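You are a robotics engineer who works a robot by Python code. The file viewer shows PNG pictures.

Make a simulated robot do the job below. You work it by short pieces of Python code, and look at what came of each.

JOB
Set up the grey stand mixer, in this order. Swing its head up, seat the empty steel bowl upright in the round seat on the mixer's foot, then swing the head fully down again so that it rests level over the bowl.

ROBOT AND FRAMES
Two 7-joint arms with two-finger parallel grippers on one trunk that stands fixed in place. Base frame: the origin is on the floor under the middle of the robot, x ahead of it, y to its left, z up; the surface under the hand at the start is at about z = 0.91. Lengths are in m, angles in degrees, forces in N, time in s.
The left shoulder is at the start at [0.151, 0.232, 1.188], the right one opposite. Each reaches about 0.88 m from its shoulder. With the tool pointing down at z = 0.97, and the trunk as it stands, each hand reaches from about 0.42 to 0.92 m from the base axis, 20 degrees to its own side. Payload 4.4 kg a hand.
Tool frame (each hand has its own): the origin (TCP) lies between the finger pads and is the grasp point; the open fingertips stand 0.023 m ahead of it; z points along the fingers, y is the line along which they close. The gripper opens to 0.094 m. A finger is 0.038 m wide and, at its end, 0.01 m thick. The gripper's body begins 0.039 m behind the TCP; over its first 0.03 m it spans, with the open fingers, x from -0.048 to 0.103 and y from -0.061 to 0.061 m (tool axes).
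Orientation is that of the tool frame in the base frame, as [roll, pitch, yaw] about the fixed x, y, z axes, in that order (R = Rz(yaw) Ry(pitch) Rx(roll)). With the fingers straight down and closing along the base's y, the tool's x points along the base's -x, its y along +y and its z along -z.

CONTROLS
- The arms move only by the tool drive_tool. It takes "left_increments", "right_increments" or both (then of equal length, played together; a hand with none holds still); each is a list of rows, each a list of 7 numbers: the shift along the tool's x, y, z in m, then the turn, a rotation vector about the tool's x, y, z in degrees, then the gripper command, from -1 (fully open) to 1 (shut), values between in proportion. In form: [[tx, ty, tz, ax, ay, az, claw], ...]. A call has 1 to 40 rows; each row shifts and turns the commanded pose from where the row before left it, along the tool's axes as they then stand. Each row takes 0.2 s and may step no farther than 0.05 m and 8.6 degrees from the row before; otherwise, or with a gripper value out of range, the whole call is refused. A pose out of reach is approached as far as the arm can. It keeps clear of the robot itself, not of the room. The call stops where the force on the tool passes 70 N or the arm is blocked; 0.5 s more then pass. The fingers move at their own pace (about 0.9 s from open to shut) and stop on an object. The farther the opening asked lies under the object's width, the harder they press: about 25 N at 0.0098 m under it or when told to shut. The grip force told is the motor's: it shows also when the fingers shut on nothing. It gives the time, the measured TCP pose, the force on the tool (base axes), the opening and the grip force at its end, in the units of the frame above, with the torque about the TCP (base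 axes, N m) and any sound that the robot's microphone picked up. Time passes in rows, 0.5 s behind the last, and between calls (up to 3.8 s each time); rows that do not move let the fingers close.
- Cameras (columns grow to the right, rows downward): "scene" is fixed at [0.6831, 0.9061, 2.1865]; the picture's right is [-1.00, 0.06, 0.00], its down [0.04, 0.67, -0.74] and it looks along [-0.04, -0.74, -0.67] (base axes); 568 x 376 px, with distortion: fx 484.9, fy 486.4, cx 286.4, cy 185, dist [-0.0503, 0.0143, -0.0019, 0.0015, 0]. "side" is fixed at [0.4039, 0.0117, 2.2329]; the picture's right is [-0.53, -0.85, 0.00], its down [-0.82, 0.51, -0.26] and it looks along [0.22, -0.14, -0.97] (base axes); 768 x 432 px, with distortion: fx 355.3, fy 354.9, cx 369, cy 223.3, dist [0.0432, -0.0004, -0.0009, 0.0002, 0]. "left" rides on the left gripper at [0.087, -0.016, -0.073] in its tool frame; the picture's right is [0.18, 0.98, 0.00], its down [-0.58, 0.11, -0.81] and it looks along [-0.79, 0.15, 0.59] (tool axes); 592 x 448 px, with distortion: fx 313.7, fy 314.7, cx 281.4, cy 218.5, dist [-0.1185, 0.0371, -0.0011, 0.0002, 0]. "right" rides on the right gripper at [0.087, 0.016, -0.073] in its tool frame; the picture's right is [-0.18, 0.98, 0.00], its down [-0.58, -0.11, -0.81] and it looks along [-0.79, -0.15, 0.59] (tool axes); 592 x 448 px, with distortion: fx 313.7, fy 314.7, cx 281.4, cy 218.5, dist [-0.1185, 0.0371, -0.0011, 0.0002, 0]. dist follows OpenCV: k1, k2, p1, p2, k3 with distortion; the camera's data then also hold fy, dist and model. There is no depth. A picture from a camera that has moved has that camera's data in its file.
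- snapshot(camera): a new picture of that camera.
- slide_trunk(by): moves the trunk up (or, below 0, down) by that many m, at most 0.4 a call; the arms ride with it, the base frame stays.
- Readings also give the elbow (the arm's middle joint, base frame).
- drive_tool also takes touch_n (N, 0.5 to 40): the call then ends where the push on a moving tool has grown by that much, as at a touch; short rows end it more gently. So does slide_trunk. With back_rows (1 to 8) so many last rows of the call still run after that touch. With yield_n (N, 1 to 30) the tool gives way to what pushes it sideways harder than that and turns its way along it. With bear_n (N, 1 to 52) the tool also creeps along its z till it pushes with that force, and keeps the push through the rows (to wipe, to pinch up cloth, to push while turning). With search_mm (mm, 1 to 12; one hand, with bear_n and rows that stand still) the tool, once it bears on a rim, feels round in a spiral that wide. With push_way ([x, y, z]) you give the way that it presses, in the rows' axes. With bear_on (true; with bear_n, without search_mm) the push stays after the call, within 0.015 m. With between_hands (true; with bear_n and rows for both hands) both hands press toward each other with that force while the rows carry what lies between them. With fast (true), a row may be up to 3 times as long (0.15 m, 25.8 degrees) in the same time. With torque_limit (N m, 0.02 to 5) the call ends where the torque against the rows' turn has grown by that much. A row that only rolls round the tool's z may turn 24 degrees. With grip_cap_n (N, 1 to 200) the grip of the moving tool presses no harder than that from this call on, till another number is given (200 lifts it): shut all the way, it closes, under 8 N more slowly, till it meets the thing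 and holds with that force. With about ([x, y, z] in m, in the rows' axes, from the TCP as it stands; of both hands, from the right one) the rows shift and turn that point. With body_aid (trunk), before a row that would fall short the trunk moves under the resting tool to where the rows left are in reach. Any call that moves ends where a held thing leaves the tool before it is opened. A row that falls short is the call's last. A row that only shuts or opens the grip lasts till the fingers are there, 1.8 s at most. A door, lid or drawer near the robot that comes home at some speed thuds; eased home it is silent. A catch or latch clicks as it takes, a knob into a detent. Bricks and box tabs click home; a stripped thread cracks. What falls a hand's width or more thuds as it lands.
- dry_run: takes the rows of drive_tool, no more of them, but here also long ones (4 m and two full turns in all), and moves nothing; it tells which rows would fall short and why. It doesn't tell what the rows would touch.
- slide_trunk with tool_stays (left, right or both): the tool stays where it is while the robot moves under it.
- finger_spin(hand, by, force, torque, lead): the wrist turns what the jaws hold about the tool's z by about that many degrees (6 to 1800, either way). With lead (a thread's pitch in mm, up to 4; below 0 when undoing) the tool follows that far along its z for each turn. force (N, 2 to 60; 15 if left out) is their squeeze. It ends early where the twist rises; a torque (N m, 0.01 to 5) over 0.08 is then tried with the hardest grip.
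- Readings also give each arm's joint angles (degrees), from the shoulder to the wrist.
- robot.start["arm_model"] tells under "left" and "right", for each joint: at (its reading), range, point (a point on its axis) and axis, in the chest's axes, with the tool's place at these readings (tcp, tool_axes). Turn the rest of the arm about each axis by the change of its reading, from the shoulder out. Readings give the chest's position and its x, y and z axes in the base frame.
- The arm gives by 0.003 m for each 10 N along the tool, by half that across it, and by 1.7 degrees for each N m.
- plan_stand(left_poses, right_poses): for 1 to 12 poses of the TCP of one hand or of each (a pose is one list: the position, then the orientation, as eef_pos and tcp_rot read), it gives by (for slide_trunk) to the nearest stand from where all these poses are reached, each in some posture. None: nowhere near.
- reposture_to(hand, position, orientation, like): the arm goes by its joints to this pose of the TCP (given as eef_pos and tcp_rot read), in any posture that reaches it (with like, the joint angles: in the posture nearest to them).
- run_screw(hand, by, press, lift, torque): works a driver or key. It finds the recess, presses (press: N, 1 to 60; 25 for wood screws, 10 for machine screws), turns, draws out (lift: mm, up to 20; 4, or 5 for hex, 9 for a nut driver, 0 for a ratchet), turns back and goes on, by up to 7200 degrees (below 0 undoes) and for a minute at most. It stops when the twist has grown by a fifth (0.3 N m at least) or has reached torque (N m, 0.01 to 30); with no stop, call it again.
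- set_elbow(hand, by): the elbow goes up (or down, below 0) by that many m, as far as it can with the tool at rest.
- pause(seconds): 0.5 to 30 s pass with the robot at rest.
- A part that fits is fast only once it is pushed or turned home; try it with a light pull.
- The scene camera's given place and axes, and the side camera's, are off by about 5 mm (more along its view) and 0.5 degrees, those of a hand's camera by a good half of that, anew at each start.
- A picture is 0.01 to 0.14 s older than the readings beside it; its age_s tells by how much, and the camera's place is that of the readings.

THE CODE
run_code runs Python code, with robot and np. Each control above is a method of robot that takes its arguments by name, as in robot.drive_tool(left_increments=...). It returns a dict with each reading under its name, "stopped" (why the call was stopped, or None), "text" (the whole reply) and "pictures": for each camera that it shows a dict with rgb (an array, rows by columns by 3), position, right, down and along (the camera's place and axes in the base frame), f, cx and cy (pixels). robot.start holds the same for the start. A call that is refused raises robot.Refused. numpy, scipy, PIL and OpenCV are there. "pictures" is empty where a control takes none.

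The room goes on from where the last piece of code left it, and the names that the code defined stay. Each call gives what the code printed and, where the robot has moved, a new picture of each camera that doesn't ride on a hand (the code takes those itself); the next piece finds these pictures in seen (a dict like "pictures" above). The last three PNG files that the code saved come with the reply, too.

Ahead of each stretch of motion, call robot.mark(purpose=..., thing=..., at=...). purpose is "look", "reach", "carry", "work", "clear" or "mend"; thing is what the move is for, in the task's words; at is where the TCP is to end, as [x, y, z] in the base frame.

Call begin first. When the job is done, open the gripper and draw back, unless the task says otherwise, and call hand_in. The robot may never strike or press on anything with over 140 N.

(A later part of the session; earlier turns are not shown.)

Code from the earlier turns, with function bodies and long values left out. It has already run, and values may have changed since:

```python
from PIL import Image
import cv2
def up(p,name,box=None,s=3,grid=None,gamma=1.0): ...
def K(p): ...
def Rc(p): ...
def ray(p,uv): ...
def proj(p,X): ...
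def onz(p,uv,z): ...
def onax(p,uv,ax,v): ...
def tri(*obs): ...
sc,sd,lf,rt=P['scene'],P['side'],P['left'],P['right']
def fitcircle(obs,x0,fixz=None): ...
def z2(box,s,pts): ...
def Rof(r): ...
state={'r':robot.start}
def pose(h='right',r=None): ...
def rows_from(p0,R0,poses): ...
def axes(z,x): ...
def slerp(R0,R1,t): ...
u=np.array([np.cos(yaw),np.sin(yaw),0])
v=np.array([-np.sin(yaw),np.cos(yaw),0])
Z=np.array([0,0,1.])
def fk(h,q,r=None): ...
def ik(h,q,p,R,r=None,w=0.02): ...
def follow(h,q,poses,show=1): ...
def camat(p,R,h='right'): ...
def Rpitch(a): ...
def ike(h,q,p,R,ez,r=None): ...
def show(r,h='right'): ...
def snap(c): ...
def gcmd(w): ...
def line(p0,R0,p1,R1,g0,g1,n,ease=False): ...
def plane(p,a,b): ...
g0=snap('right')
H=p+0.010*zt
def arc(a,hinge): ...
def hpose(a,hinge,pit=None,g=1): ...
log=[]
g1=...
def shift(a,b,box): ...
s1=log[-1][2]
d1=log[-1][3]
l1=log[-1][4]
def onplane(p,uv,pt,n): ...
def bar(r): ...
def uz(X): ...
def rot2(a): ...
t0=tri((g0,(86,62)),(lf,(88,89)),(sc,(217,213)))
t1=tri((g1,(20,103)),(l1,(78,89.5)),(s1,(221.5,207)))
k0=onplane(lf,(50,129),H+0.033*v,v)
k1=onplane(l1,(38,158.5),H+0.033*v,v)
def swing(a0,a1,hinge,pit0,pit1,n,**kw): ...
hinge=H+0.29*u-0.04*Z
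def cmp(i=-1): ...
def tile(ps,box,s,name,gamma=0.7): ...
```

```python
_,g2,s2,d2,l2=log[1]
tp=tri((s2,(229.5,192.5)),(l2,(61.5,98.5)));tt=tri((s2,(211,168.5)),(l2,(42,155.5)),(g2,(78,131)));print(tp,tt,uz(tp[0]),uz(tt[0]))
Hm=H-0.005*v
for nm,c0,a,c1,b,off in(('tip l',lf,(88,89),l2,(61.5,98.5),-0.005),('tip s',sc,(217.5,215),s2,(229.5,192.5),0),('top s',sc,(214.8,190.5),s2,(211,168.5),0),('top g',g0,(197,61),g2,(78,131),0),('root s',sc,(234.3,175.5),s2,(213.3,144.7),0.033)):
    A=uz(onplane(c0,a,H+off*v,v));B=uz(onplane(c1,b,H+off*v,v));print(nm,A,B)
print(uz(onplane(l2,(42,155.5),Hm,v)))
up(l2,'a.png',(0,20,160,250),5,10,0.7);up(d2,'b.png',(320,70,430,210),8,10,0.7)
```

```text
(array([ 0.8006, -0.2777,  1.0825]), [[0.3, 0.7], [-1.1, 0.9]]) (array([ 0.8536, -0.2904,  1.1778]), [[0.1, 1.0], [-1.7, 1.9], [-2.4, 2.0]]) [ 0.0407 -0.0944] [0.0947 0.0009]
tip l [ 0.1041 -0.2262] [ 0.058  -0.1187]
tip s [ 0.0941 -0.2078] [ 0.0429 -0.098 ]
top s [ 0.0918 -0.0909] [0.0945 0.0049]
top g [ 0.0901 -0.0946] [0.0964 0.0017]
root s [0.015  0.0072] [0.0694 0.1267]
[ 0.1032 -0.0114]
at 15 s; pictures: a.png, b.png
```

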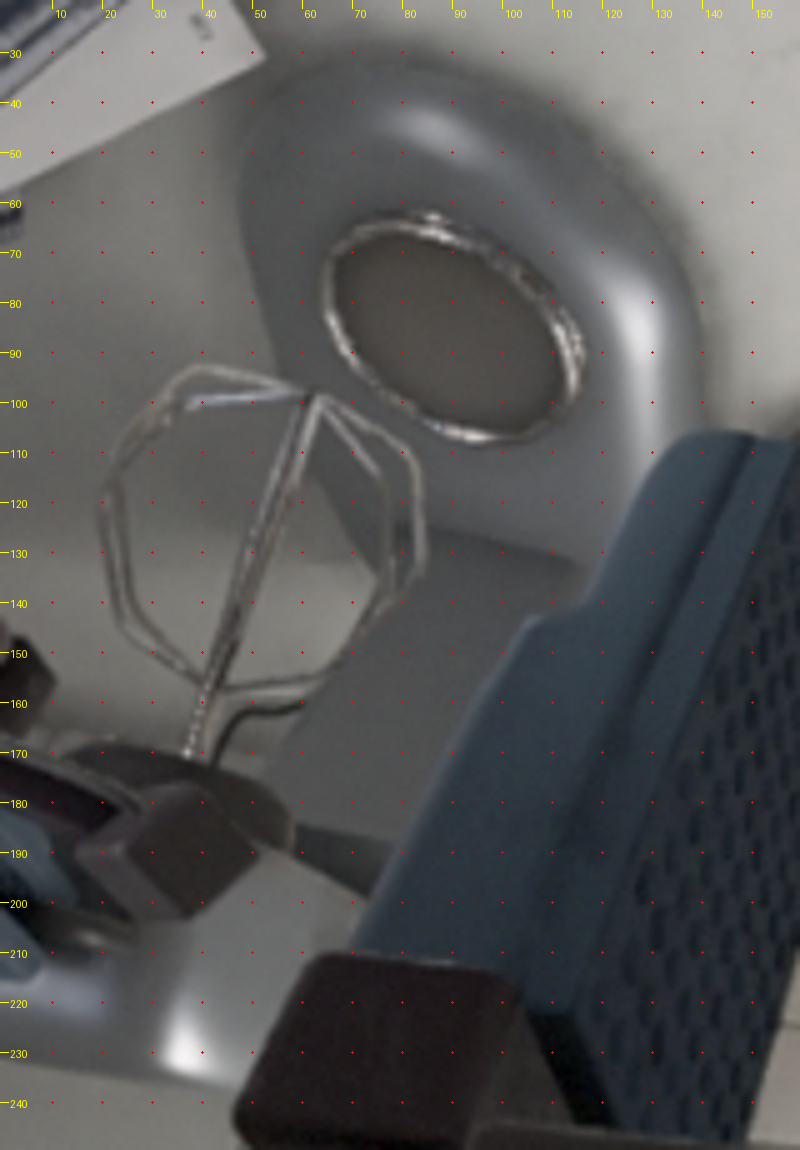

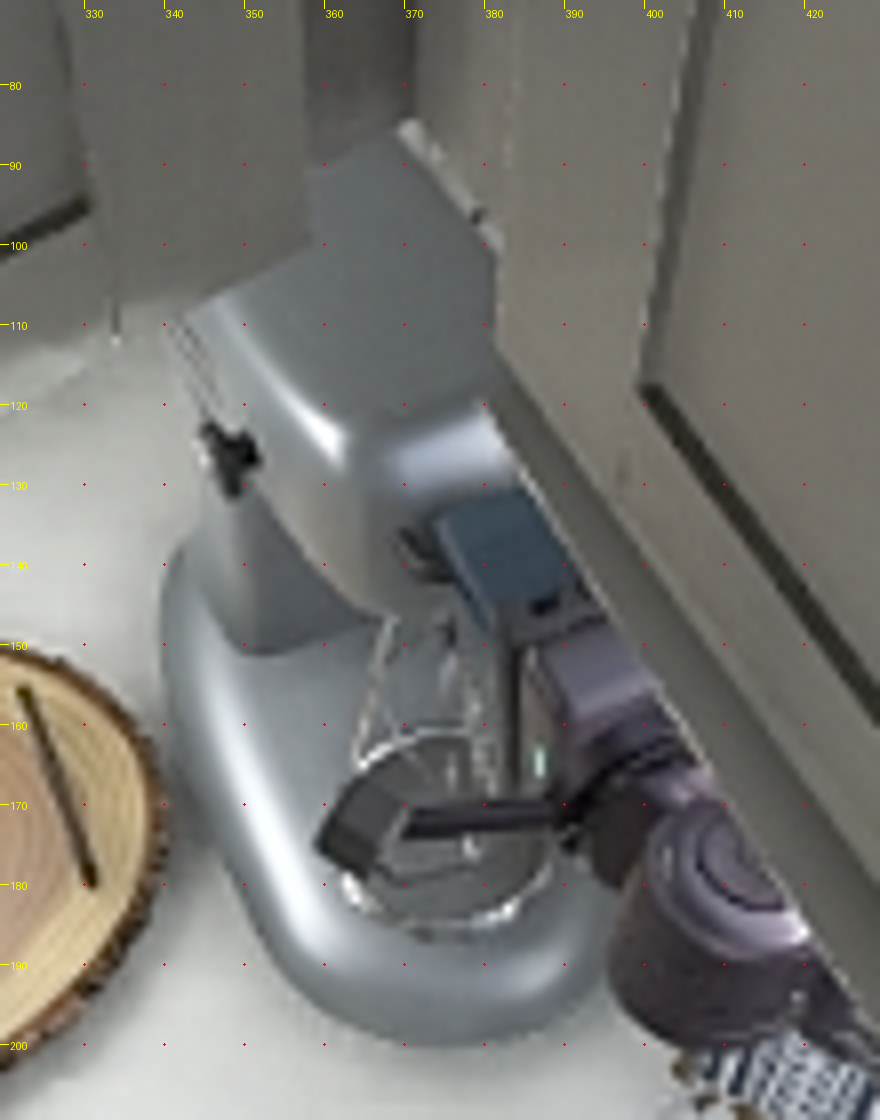

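```python
def swing(a0,a1,hinge,pit0,pit1,n,off=lambda t:np.zeros(3),**kw):
    st=hpose(a0,hinge,pit0); poses=[]
    for t in np.arange(1,n+1)/n:
        p,R,g=hpose(a0+(a1-a0)*t,hinge,pit0+(pit1-pit0)*t); poses.append((p+off(t),R,g))
    robot.mark(purpose='work',thing="mixer's head, swing "+('up' if a1>a0 else 'down'),at=poses[-1][0].tolist())
    r=robot.drive_tool(right_increments=rows_from(st[0],st[1],poses),**kw); show(r)
    b=bar(r); rad=(b-hinge); rad-=v*(rad@v); L=np.linalg.norm(rad); rad/=L; tan=np.cross(v,rad); F=np.array(r['right_force'])
    h0=H-hinge
    print('bar',uz(b),'want',uz(arc(a1,hinge)),'L',L,'angle',np.degrees(np.arccos(rad@h0/np.linalg.norm(h0))),'Frad',F@rad,'Ftan',F@tan,'Fv',F@v)
    log.append((r,snap('right'),snap('scene'),snap('side'),snap('left')))
    cmp()
    up(log[-1][1],'a.png',None,1.7,20,0.7); up(log[-1][2],'b.png',(165,80,325,255),6,10,0.7); up(log[-1][4],'c.png',(0,20,200,400),3,20,0.7)
    return r
r=swing(28,42,hinge,8,1,16,off=lambda t:-u*(0.005*min(1,t*2.5)+0.001*t)-v*0.0005*t,touch_n=12)
```

```text
{'stopped': None, 'time': 18.4, 'right_eef_pos': [0.8428, -0.292, 1.3642], 'right_tcp_rot': [90.9, -0.3, 83.6], 'right_force': [-6.7, -4.1, -3.2], 'right_wrist_torque': [0.21, 0.12, -0.07], 'right_grip_width': 0.0104, 'right_finger_force': 24.6, 'right_joint angles': [113.0, 72.5, -70.1, 88.8, -152.4, 52.1, -17.6], 'right_elbow': [0.4208, -0.4854, 1.2802], "right joints allow a turn about the tool's z of": [220.0, -200.0], 'chest position': [0.1111, -0.0003, 1.1582]}
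["right joints allow a turn about the tool's z of: [220.0, -200.0]"]
bar [0.0941 0.1872] want [0.1013 0.1838] L 0.29996624130637534 angle 41.373051827132564 Frad 1.6483827323875127 Ftan -6.811364953891801 Fv -4.777880474903198
sc seat (array([0.2361, 0.0619], dtype=float32), 0.425) sc front (array([0.7667, 0.0665], dtype=float32), 0.962) sc rear (array([-1.2445, -0.0293], dtype=float32), 0.992)
sd front (array([-0.2491,  0.3643], dtype=float32), 0.897) sd rear (array([-0.0102,  0.0495], dtype=float32), 0.996)
lf front (array([0.306 , 0.4856], dtype=float32), 0.894) lf paper (array([0.0447, 0.585 ], dtype=float32), 0.991)
at 18 s; pictures: scene, side, a.png, b.png, c.png
```

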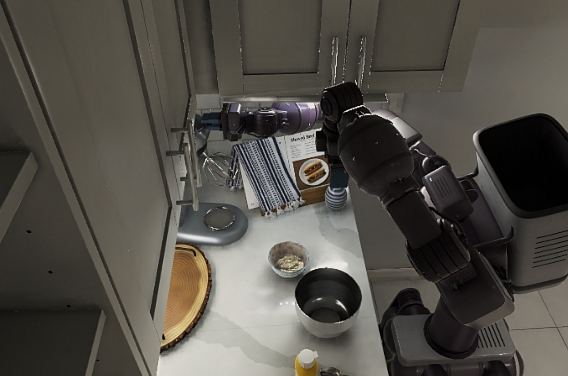

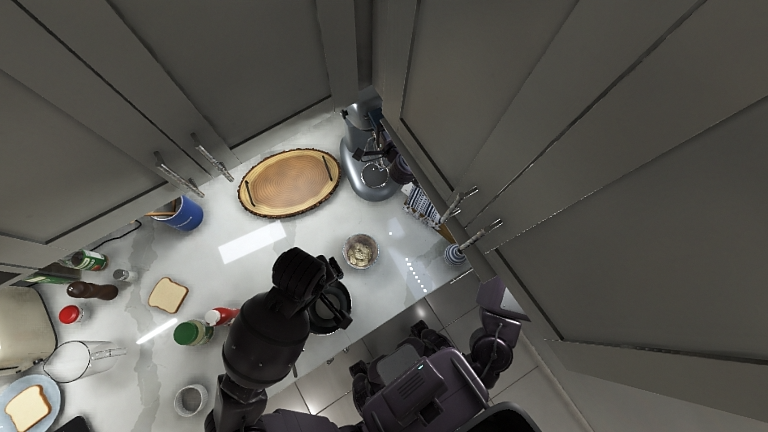

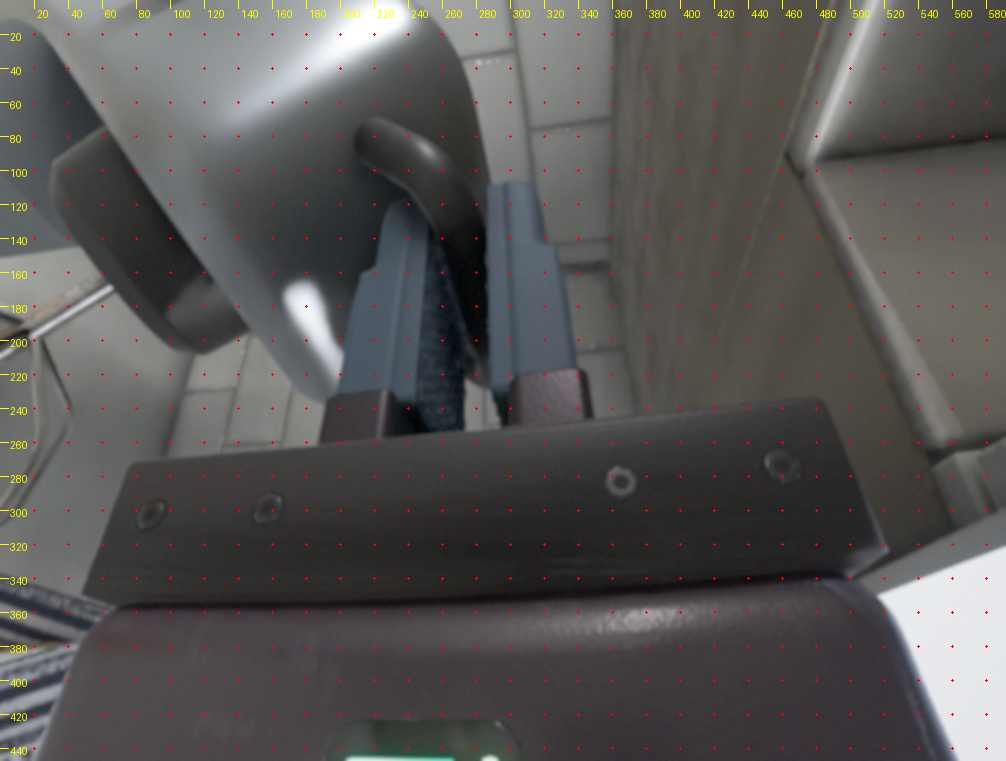

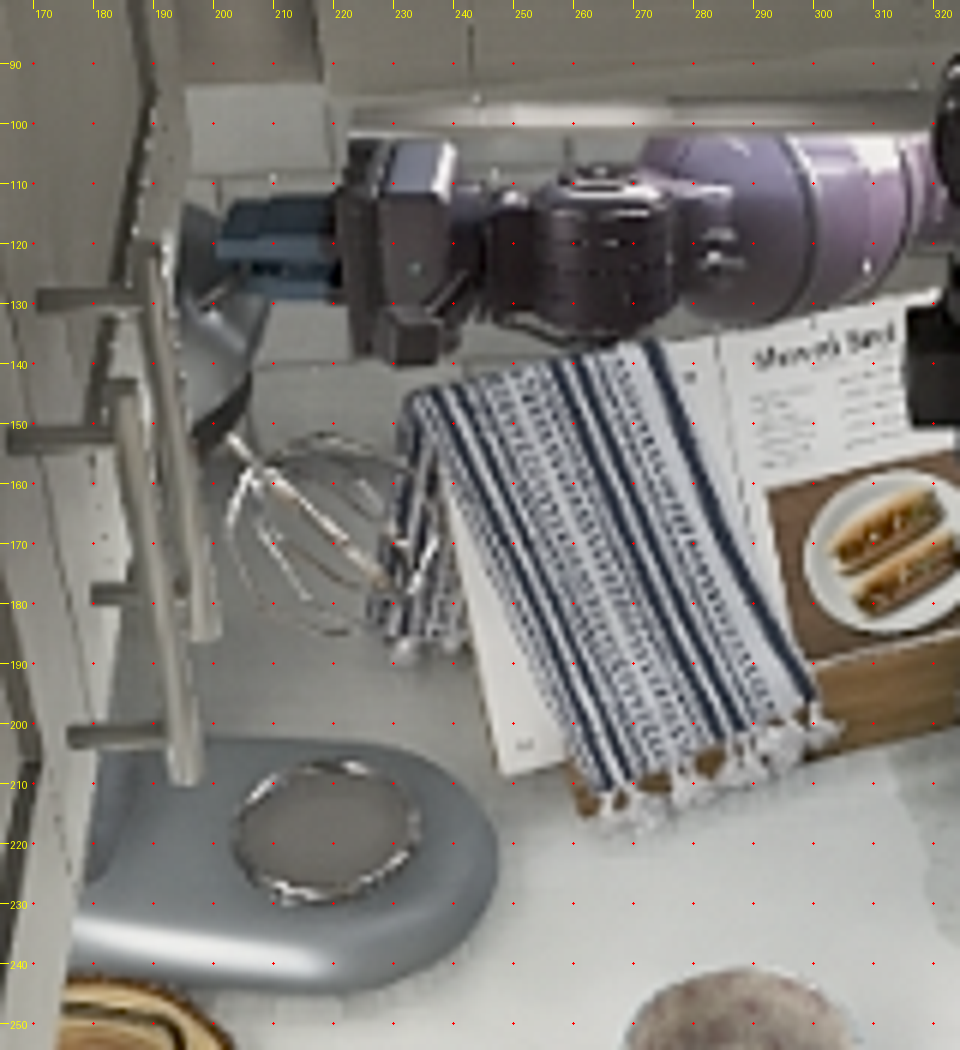

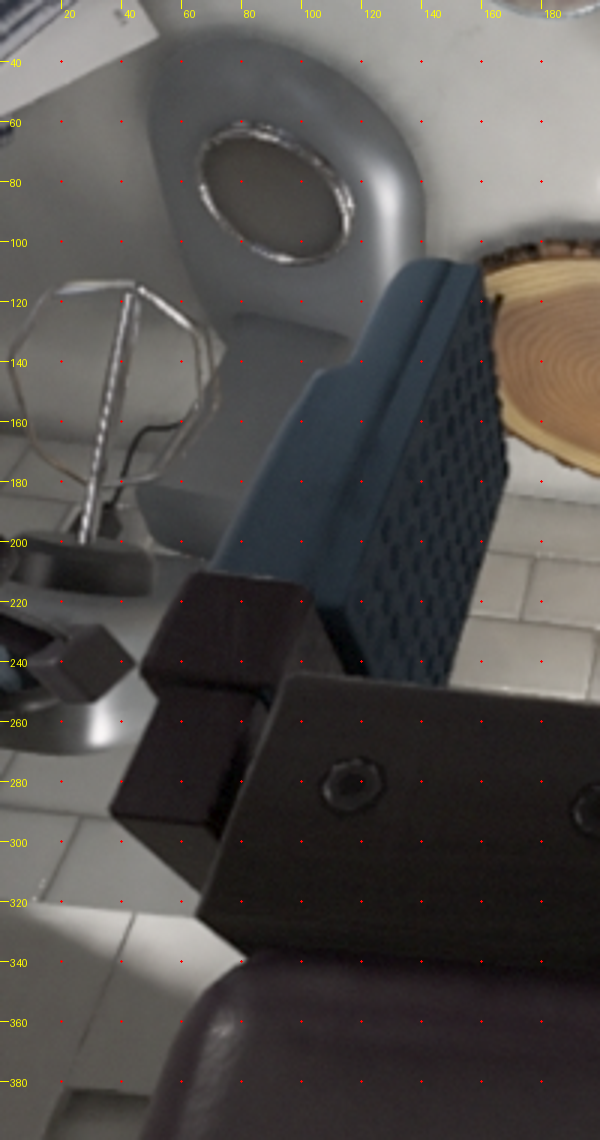

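```python
_,g3,s3,d3,l3=log[2]
pl=[plane(g3,(518,350),(591,320)),plane(g2,(549,311),(591,290))]
for y in(-0.3,-0.5):
    A=np.array([[n[0],n[2]] for n,d in pl]);b=np.array([d-n[1]*y for n,d in pl]);print(y,np.linalg.solve(A,b))
for x in(0.785,0.795,0.805): print(x,onax(g3,(518,350),0,x),onax(g3,(591,320),0,x),onax(g2,(549,311),0,x),onax(g2,(591,290),0,x))
print('cab corner',tri((g3,(471,101)),(sd,(371,84.5))))
print('door corner',tri((g3,(548,270)),(sc,(219.5,96))))
p,R=pose()
for uv in((483,234),(523,324),(77,272),(49,350)):
    X=onplane(g3,uv,p-0.039*R.apply([0,0,1]),R.apply([0,0,1]));print(uv,R.inv().apply(X-p))
print('tip',tri((s3,(231,178.5)),(l3,(44,115))),'top',tri((s3,(207,157)),(l3,(31,181)),(g3,(19,197))))
up(g3,'a.png',(150,30,350,270),4,10,0.6)
qc=np.array(state['r']['right_joint angles'])
for a,pit in((48,-5),(52,-10),(55,-15),(60,-20)):
    for ez in (1.28,1.33):
        pp,RR,_=hpose(a,hinge,pit); q,e=ike('right',qc,pp,RR,ez);print(a,pit,pp,np.round(q),round(e,3),fk('right',q)[2][3])
```

```text
-0.3 [0.7874 1.4328]
-0.5 [0.7665 1.4059]
0.785 [ 0.785  -0.2715  1.4189] [ 0.785  -0.2376  1.4117] [ 0.785  -0.3628  1.4324] [ 0.785  -0.3272  1.43  ]
0.795 [ 0.795  -0.3932  1.4779] [ 0.795  -0.3048  1.4591] [ 0.795  -0.4021  1.4542] [ 0.795  -0.3584  1.4513]
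0.805 [ 0.805  -0.515   1.5369] [ 0.805  -0.372   1.5066] [ 0.805  -0.4415  1.4761] [ 0.805  -0.3895  1.4727]
cab corner (array([ 0.8906, -0.2985,  1.4492]), [[0.4, -3.2], [0.5, 0.1]])
door corner (array([ 0.8052, -0.2934,  1.4457]), [[4.7, 10.3], [-1.1, 0.3]])
(483, 234) [ 0.0272  0.0493 -0.039 ]
(523, 324) [-0.0483  0.0909 -0.039 ]
(77, 272) [ 0.0268 -0.0509 -0.039 ]
(49, 350) [-0.0553 -0.1392 -0.039 ]
tip (array([ 0.791 , -0.2775,  1.1433]), [[0.3, 0.9], [-1.6, 1.2]]) top (array([ 0.8619, -0.2908,  1.2266]), [[-0.2, 0.6], [-2.2, 1.0], [-4.2, 0.1]])
48 -5 [ 0.8745 -0.2926  1.3783] [ 114.   69.  -73.   81. -160.   46.  -13.] 0.0 [ 0.436  -0.4656  1.28  ]
48 -5 [ 0.8745 -0.2926  1.3783] [ 128.   70.  -95.   81. -160.   42.    0.] 0.0 [ 0.4197 -0.4565  1.33  ]
52 -10 [ 0.8918 -0.2944  1.3883] [ 117.   67.  -78.   76. -164.   41.   -8.] 0.07 [ 0.4419 -0.4528  1.2907]
52 -10 [ 0.8918 -0.2944  1.3883] [ 126.   67.  -93.   76. -164.   40.    2.] 0.068 [ 0.4313 -0.4449  1.326 ]
55 -15 [ 0.9054 -0.2958  1.3948] [ 118.   65.  -78.   71. -164.   38.   -9.] 0.22 [ 0.4491 -0.442   1.2926]
55 -15 [ 0.9054 -0.2958  1.3948] [ 127.   65.  -95.   71. -164.   38.    3.] 0.219 [ 0.4389 -0.4317  1.3297]
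60 -20 [ 0.9288 -0.2983  1.4046] [ 116.    1.   82.   63. -164.   30. -172.] 0.126 [ 0.5128 -0.1148  1.2025]
60 -20 [ 0.9288 -0.2983  1.4046] [ 148.   47. -147.   61. -164.   36.   47.] 0.299 [ 0.44   -0.3189  1.4119]
at 18 s; pictures: a.png
```

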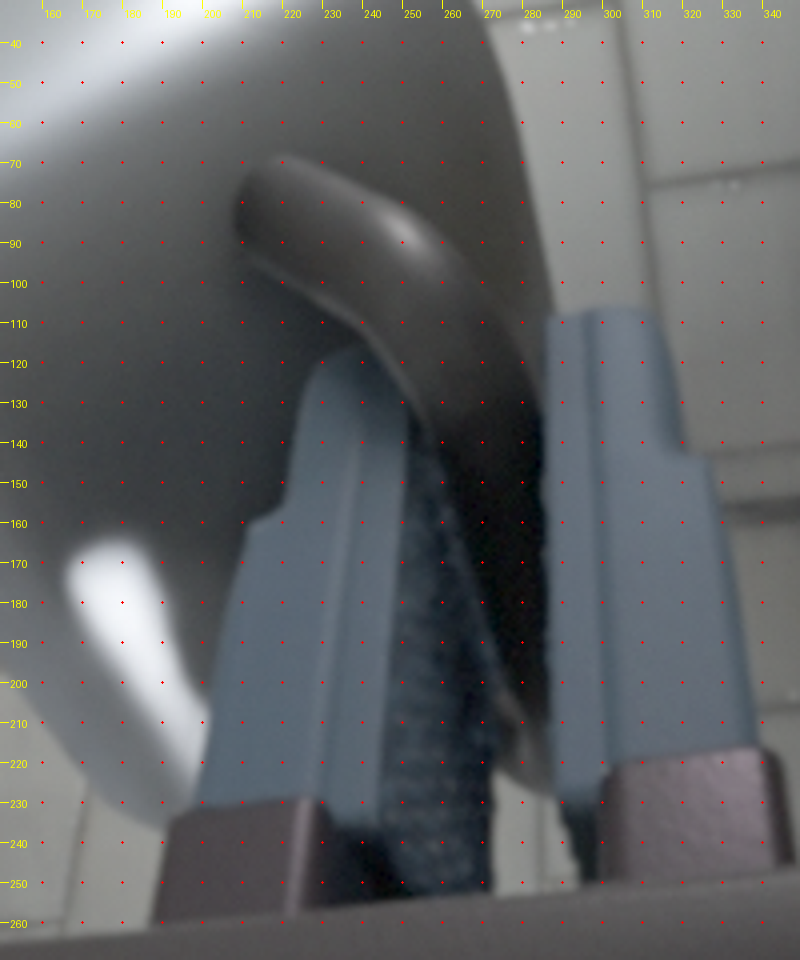

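```python
r=swing(42,50,hinge,1,-6,12,off=lambda t:-v*0.002*min(1,2*t),touch_n=8)
```

```text
{'stopped': None, 'time': 21.3, 'right_eef_pos': [0.8808, -0.2965, 1.3804], 'right_tcp_rot': [84.7, 0.2, 83.7], 'right_force': [-1.8, -1.5, -17.2], 'right_wrist_torque': [0.26, 0.3, -0.13], 'right_grip_width': 0.0105, 'right_finger_force': 24.7, 'right_joint angles': [112.1, 68.2, -68.7, 79.9, -160.6, 45.8, -15.7], 'right_elbow': [0.4411, -0.4629, 1.272], "right joints allow a turn about the tool's z of": [210.0, -200.0], 'chest position': [0.1141, -0.0015, 1.1576]}
["right joints allow a turn about the tool's z of: [210.0, -200.0]"]
bar [0.1323 0.2044] want [0.1342 0.2079] L 0.2908873081765426 angle 49.322603774565145 Frad -13.568453632694846 Ftan -10.696022041608051 Fv -1.6799340769341862
sc seat (array([-0.4641, -2.1047], dtype=float32), 0.691) sc front (array([ 3.27  , -1.5058], dtype=float32), 0.841) sc rear (array([ 1.2163, -0.6911], dtype=float32), 0.982)
sd front (array([0.0706, 0.0287], dtype=float32), 0.93) sd rear (array([0.1243, 0.5189], dtype=float32), 0.91)
lf front (array([-3.7274, -4.6764], dtype=float32), 0.849) lf paper (array([ 0.2764, -0.5252], dtype=float32), 0.985)
at 21 s; pictures: scene, side, a.png, b.png, c.png
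```

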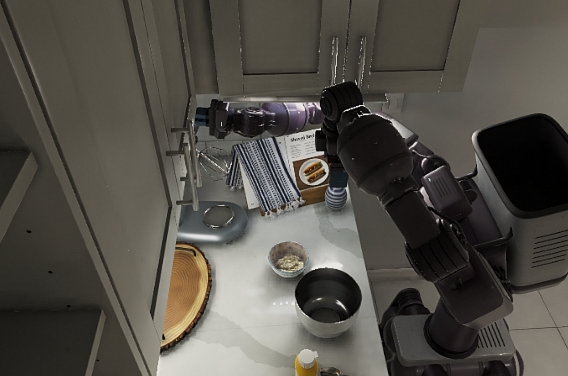

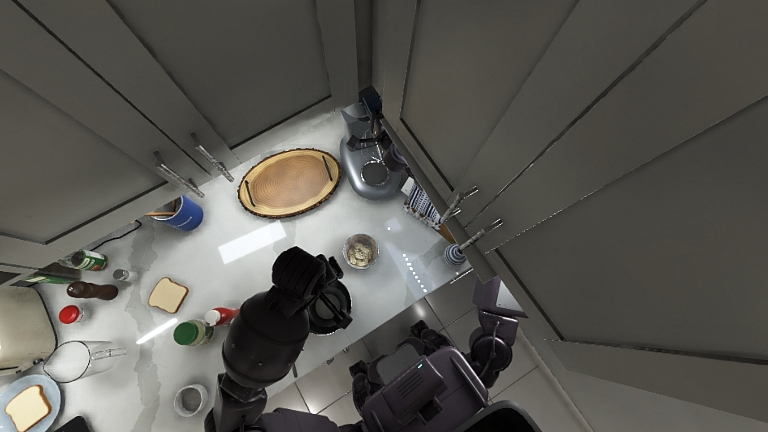

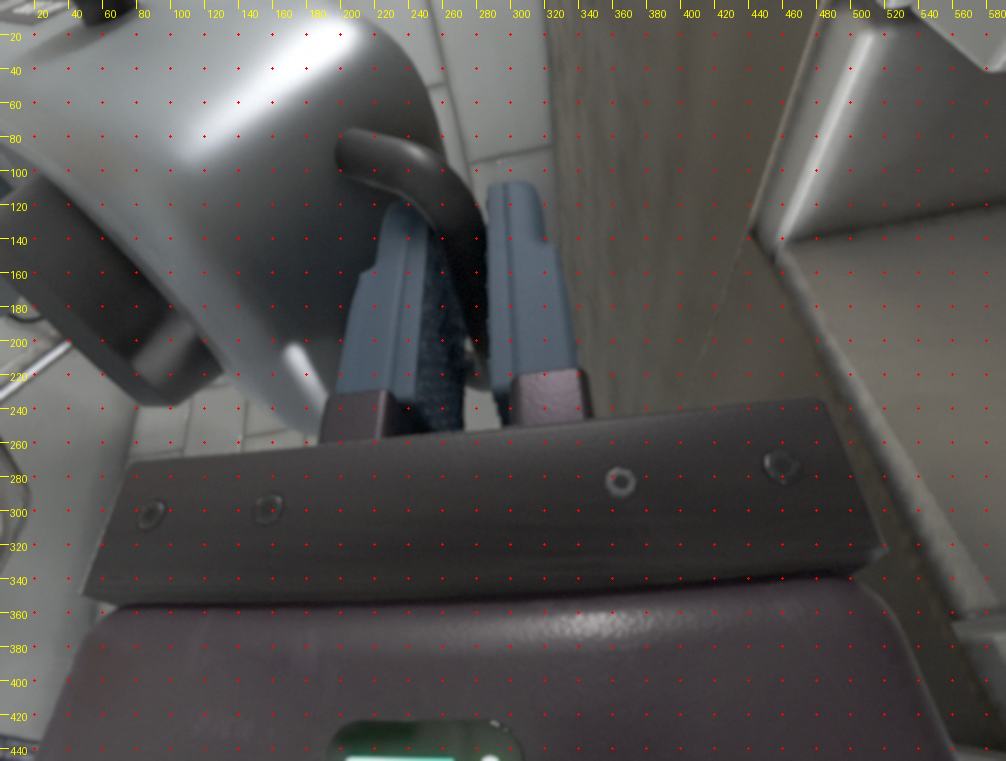

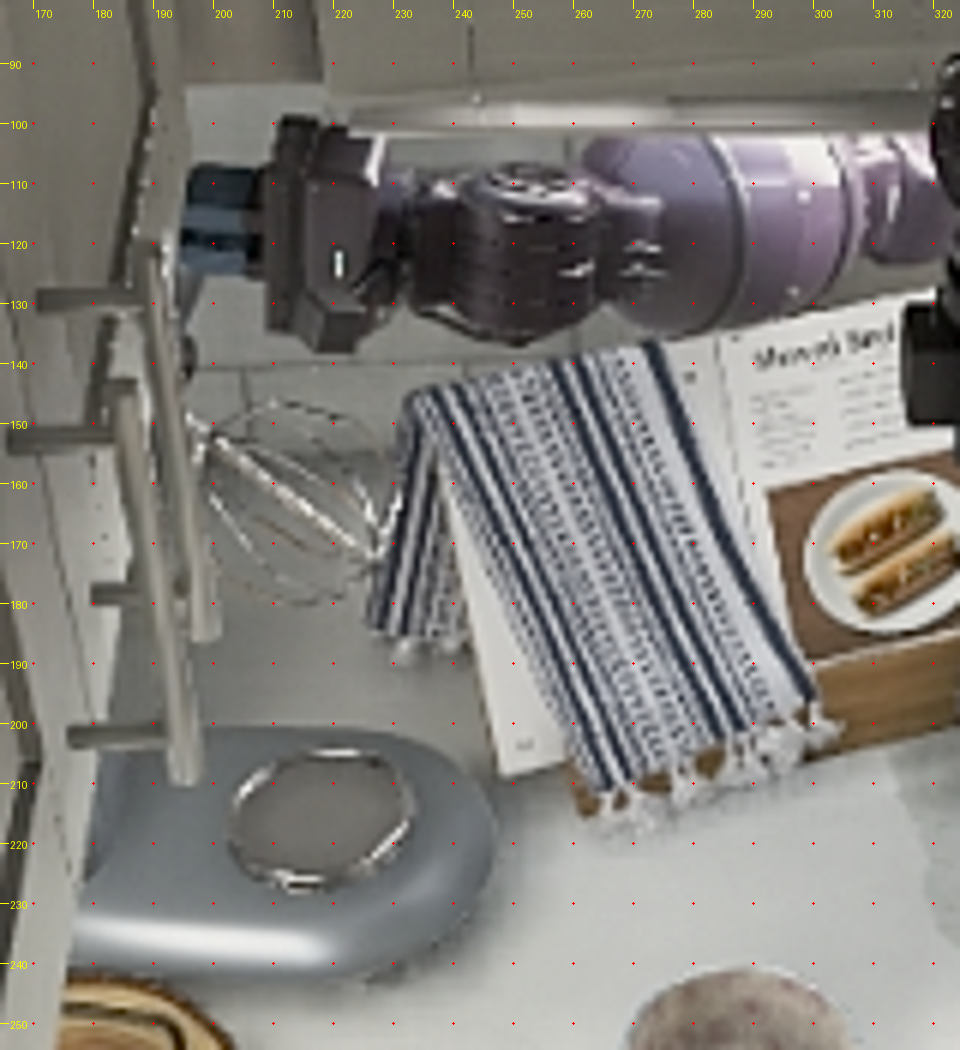

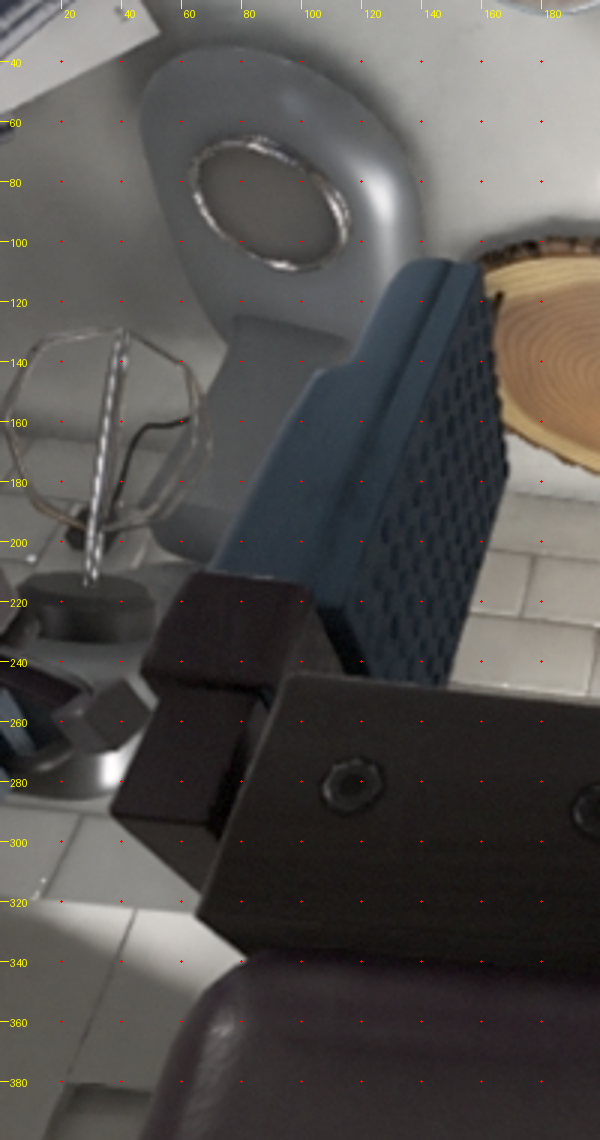

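```python
_,g4,s4,d4,l4=log[3]
print(log[3][0]['text'])
for nm,s,a,b in(('28',s2,(211,168.5),(229.5,192.5)),('41',s3,(207,157),(231,178.5)),('49',s4,(199.5,152),(227.5,172.5))):
    A=uz(onplane(s,a,H,v));B=uz(onplane(s,b,H,v));print(nm,A,B,np.degrees(np.arctan2(*(A-B))))
print('seat',shift(s3,s4,(200,202,238,233)),shift(l3,l4,(60,56,122,114)),'paper',shift(l3,l4,(20,15,55,45)))
print(uz(onplane(s3,(218.7,217.7),H,v)),uz(onplane(s4,(218,215.5),H,v)))
print('foot',[uz(onz(sd,x,0.92)) for x in((340,145),(344,135),(380,200))])
tile([s3,s4],(175,195,255,255),8,'a.png')
tile([d3,d4],(330,90,405,210),7,'b.png')
tile([l3,l4],(0,20,150,300),4,'c.png')
```

```text
time: 21.3
left_eef_pos: [0.5261, 0.0676, 1.4886]
left_tcp_rot: [-180.0, 0.0, 179.9]
left_force: [0.1, 0.5, -0.5]
left_wrist_torque: [0.02, 0.0, 0.0]
left_grip_width: 0.0939
left_finger_force: 0.1
left_joint angles: [160.2, 52.9, -89.4, 72.9, -42.1, 115.4, -117.7]
left_elbow: [0.3644, 0.3251, 1.482]
right_eef_pos: [0.8808, -0.2965, 1.3804]
right_tcp_rot: [84.7, 0.2, 83.7]
right_force: [-1.8, -1.5, -17.2]
right_wrist_torque: [0.26, 0.3, -0.13]
right_grip_width: 0.0105
right_finger_force: 24.7
right_joint angles: [112.1, 68.2, -68.7, 79.9, -160.6, 45.8, -15.7]
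right_elbow: [0.4411, -0.4629, 1.272]
right joints allow a turn about the tool's z of: [210.0, -200.0]
trunk travel left (down, up): [-0.166, 0.222]
chest position: [0.1141, -0.0015, 1.1576]
chest axes: [[0.9478, 0.0003, -0.3188], [0.0, 1.0, 0.0008], [0.3188, -0.0008, 0.9478]]
28 [0.0945 0.0049] [ 0.0429 -0.098 ] 26.60842137412544
41 [0.1022 0.0518] [ 0.033  -0.0353] 38.4660918868684
49 [0.1237 0.071 ] [ 0.0424 -0.0099] 45.12719679203377
seat (array([-0.2019, -2.8407], dtype=float32), 0.396) (array([-1.6233,  2.7978], dtype=float32), 0.8) paper (array([ 0.2294, -1.1563], dtype=float32), 0.987)
[ 0.0911 -0.2212] [ 0.0925 -0.2102]
foot [array([ 0.2842, -0.2569]), array([ 0.3178, -0.2569]), array([ 0.0021, -0.2569])]
at 21 s; pictures: a.png, b.png, c.png
```

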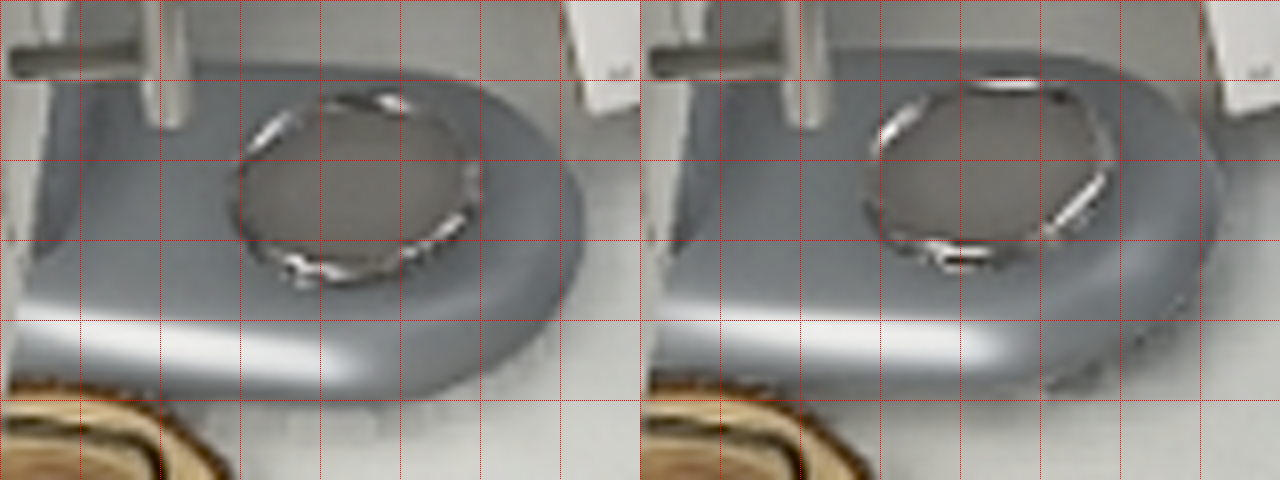

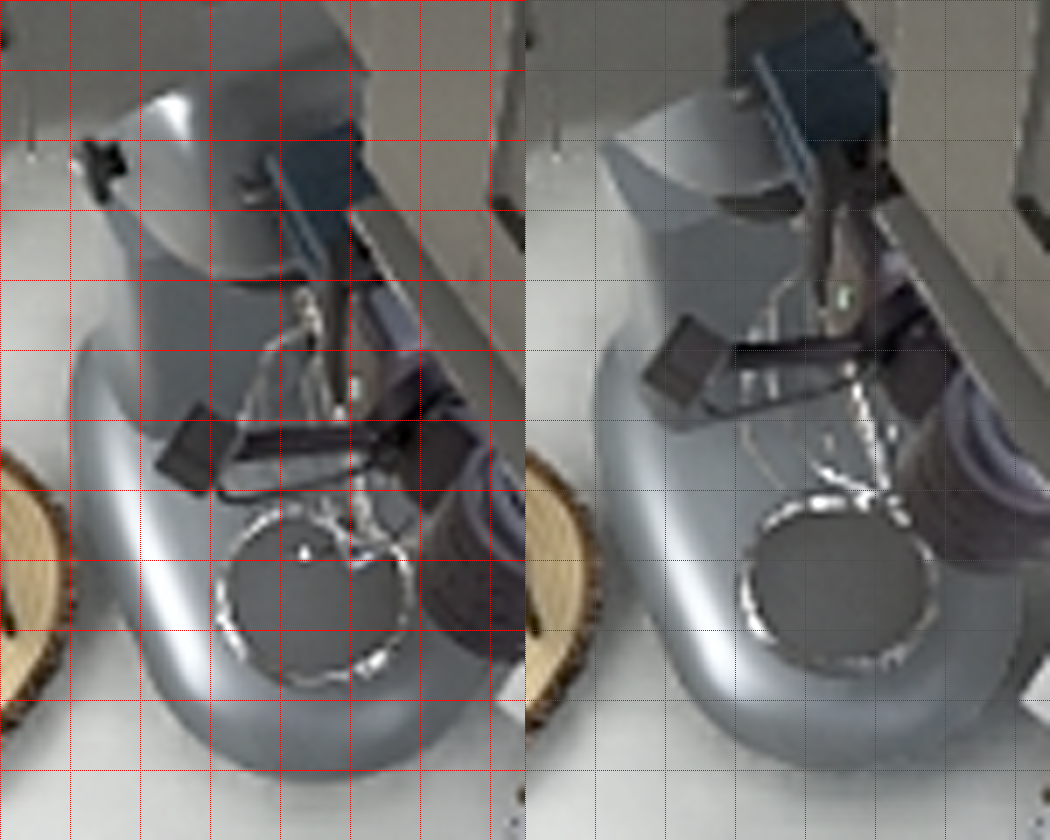

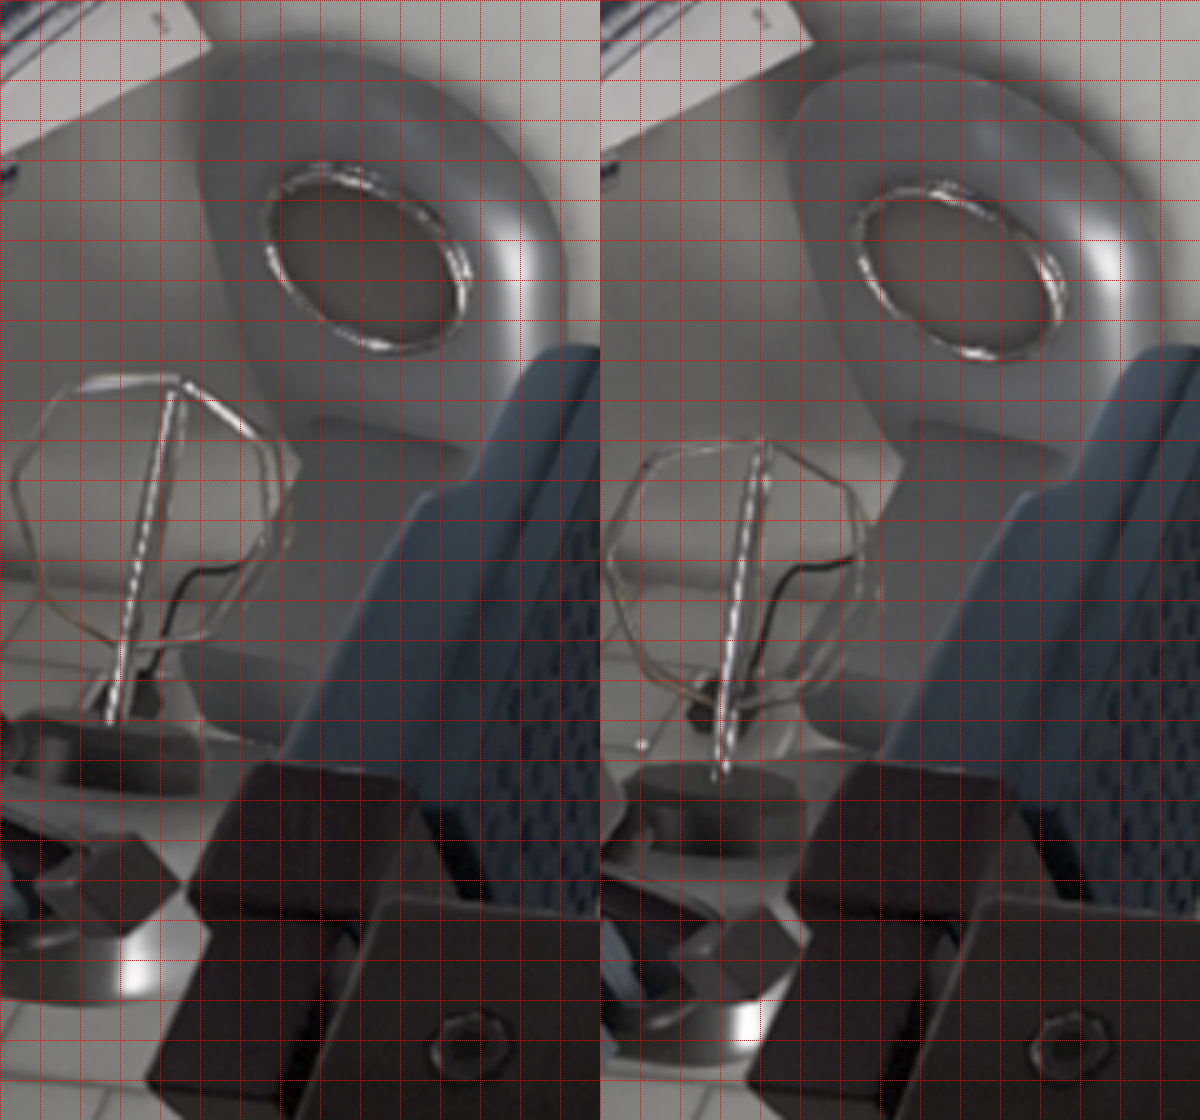

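```python
def report(r):
    show(r)
    b=bar(r); rad=(b-hinge); rad-=v*(rad@v); L=np.linalg.norm(rad); rad/=L; tan=np.cross(v,rad); F=np.array(r.get('right_mean force',r['right_force']))
    h0=H-hinge
    print('bar',uz(b),'L',L,'angle',np.degrees(np.arccos(rad@h0/np.linalg.norm(h0))),'Frad',F@rad,'Ftan',F@tan,'Fv',F@v)
    log.append((r,snap('right'),snap('scene'),snap('side'),snap('left')))
    cmp()
    up(log[-1][1],'a.png',None,1.7,20,0.7); tile([s3,log[-2][2],log[-1][2]],(175,95,255,255),6,'b.png'); tile([l3,log[-2][4],log[-1][4]],(0,20,150,300),3,'c.png')
def nudge(d,n=4,g=1,**kw):
    p,R=pose(); dl=R.inv().apply(np.array(d))/n
    return robot.drive_tool(right_increments=[[*map(float,dl),0,0,0,g]]*n,**kw)
p,R=pose()
robot.mark(purpose='mend',thing="mixer's head, ease the foot back onto the counter",at=(p-0.008*u).tolist())
r=nudge(-0.008*u,4); report(r)
```

```text
{'stopped': None, 'time': 22.3, 'right_eef_pos': [0.8719, -0.294, 1.3789], 'right_tcp_rot': [84.7, 0.2, 83.7], 'right_force': [-1.4, -2.3, -19.6], 'right_wrist_torque': [0.29, 0.13, -0.15], 'right_grip_width': 0.0105, 'right_finger_force': 24.7, 'right_joint angles': [111.6, 69.1, -68.4, 82.2, -161.1, 47.1, -15.1], 'right_elbow': [0.4378, -0.4675, 1.2715], "right joints allow a turn about the tool's z of": [200.0, -200.0], 'chest position': [0.1142, -0.0016, 1.1576]}
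["right joints allow a turn about the tool's z of: [200.0, -200.0]"]
bar [0.1232 0.2029] L 0.29468814062293713 angle 47.67542434097371 Frad -15.506463720569995 Ftan -12.043109709829588 Fv -2.433740207921743
sc seat (array([-0.089 , -1.4887], dtype=float32), 0.604) sc front (array([ 2.6515, -1.0183], dtype=float32), 0.926) sc rear (array([ 0.9208, -0.4331], dtype=float32), 0.973)
sd front (array([-0.0659,  0.3394], dtype=float32), 0.89) sd rear (array([0.0942, 0.3586], dtype=float32), 0.941)
lf front (array([-3.9206, -5.1111], dtype=float32), 0.837) lf paper (array([-0.0148, -0.3786], dtype=float32), 0.982)
at 22 s; pictures: scene, side, a.png, b.png, c.png
```

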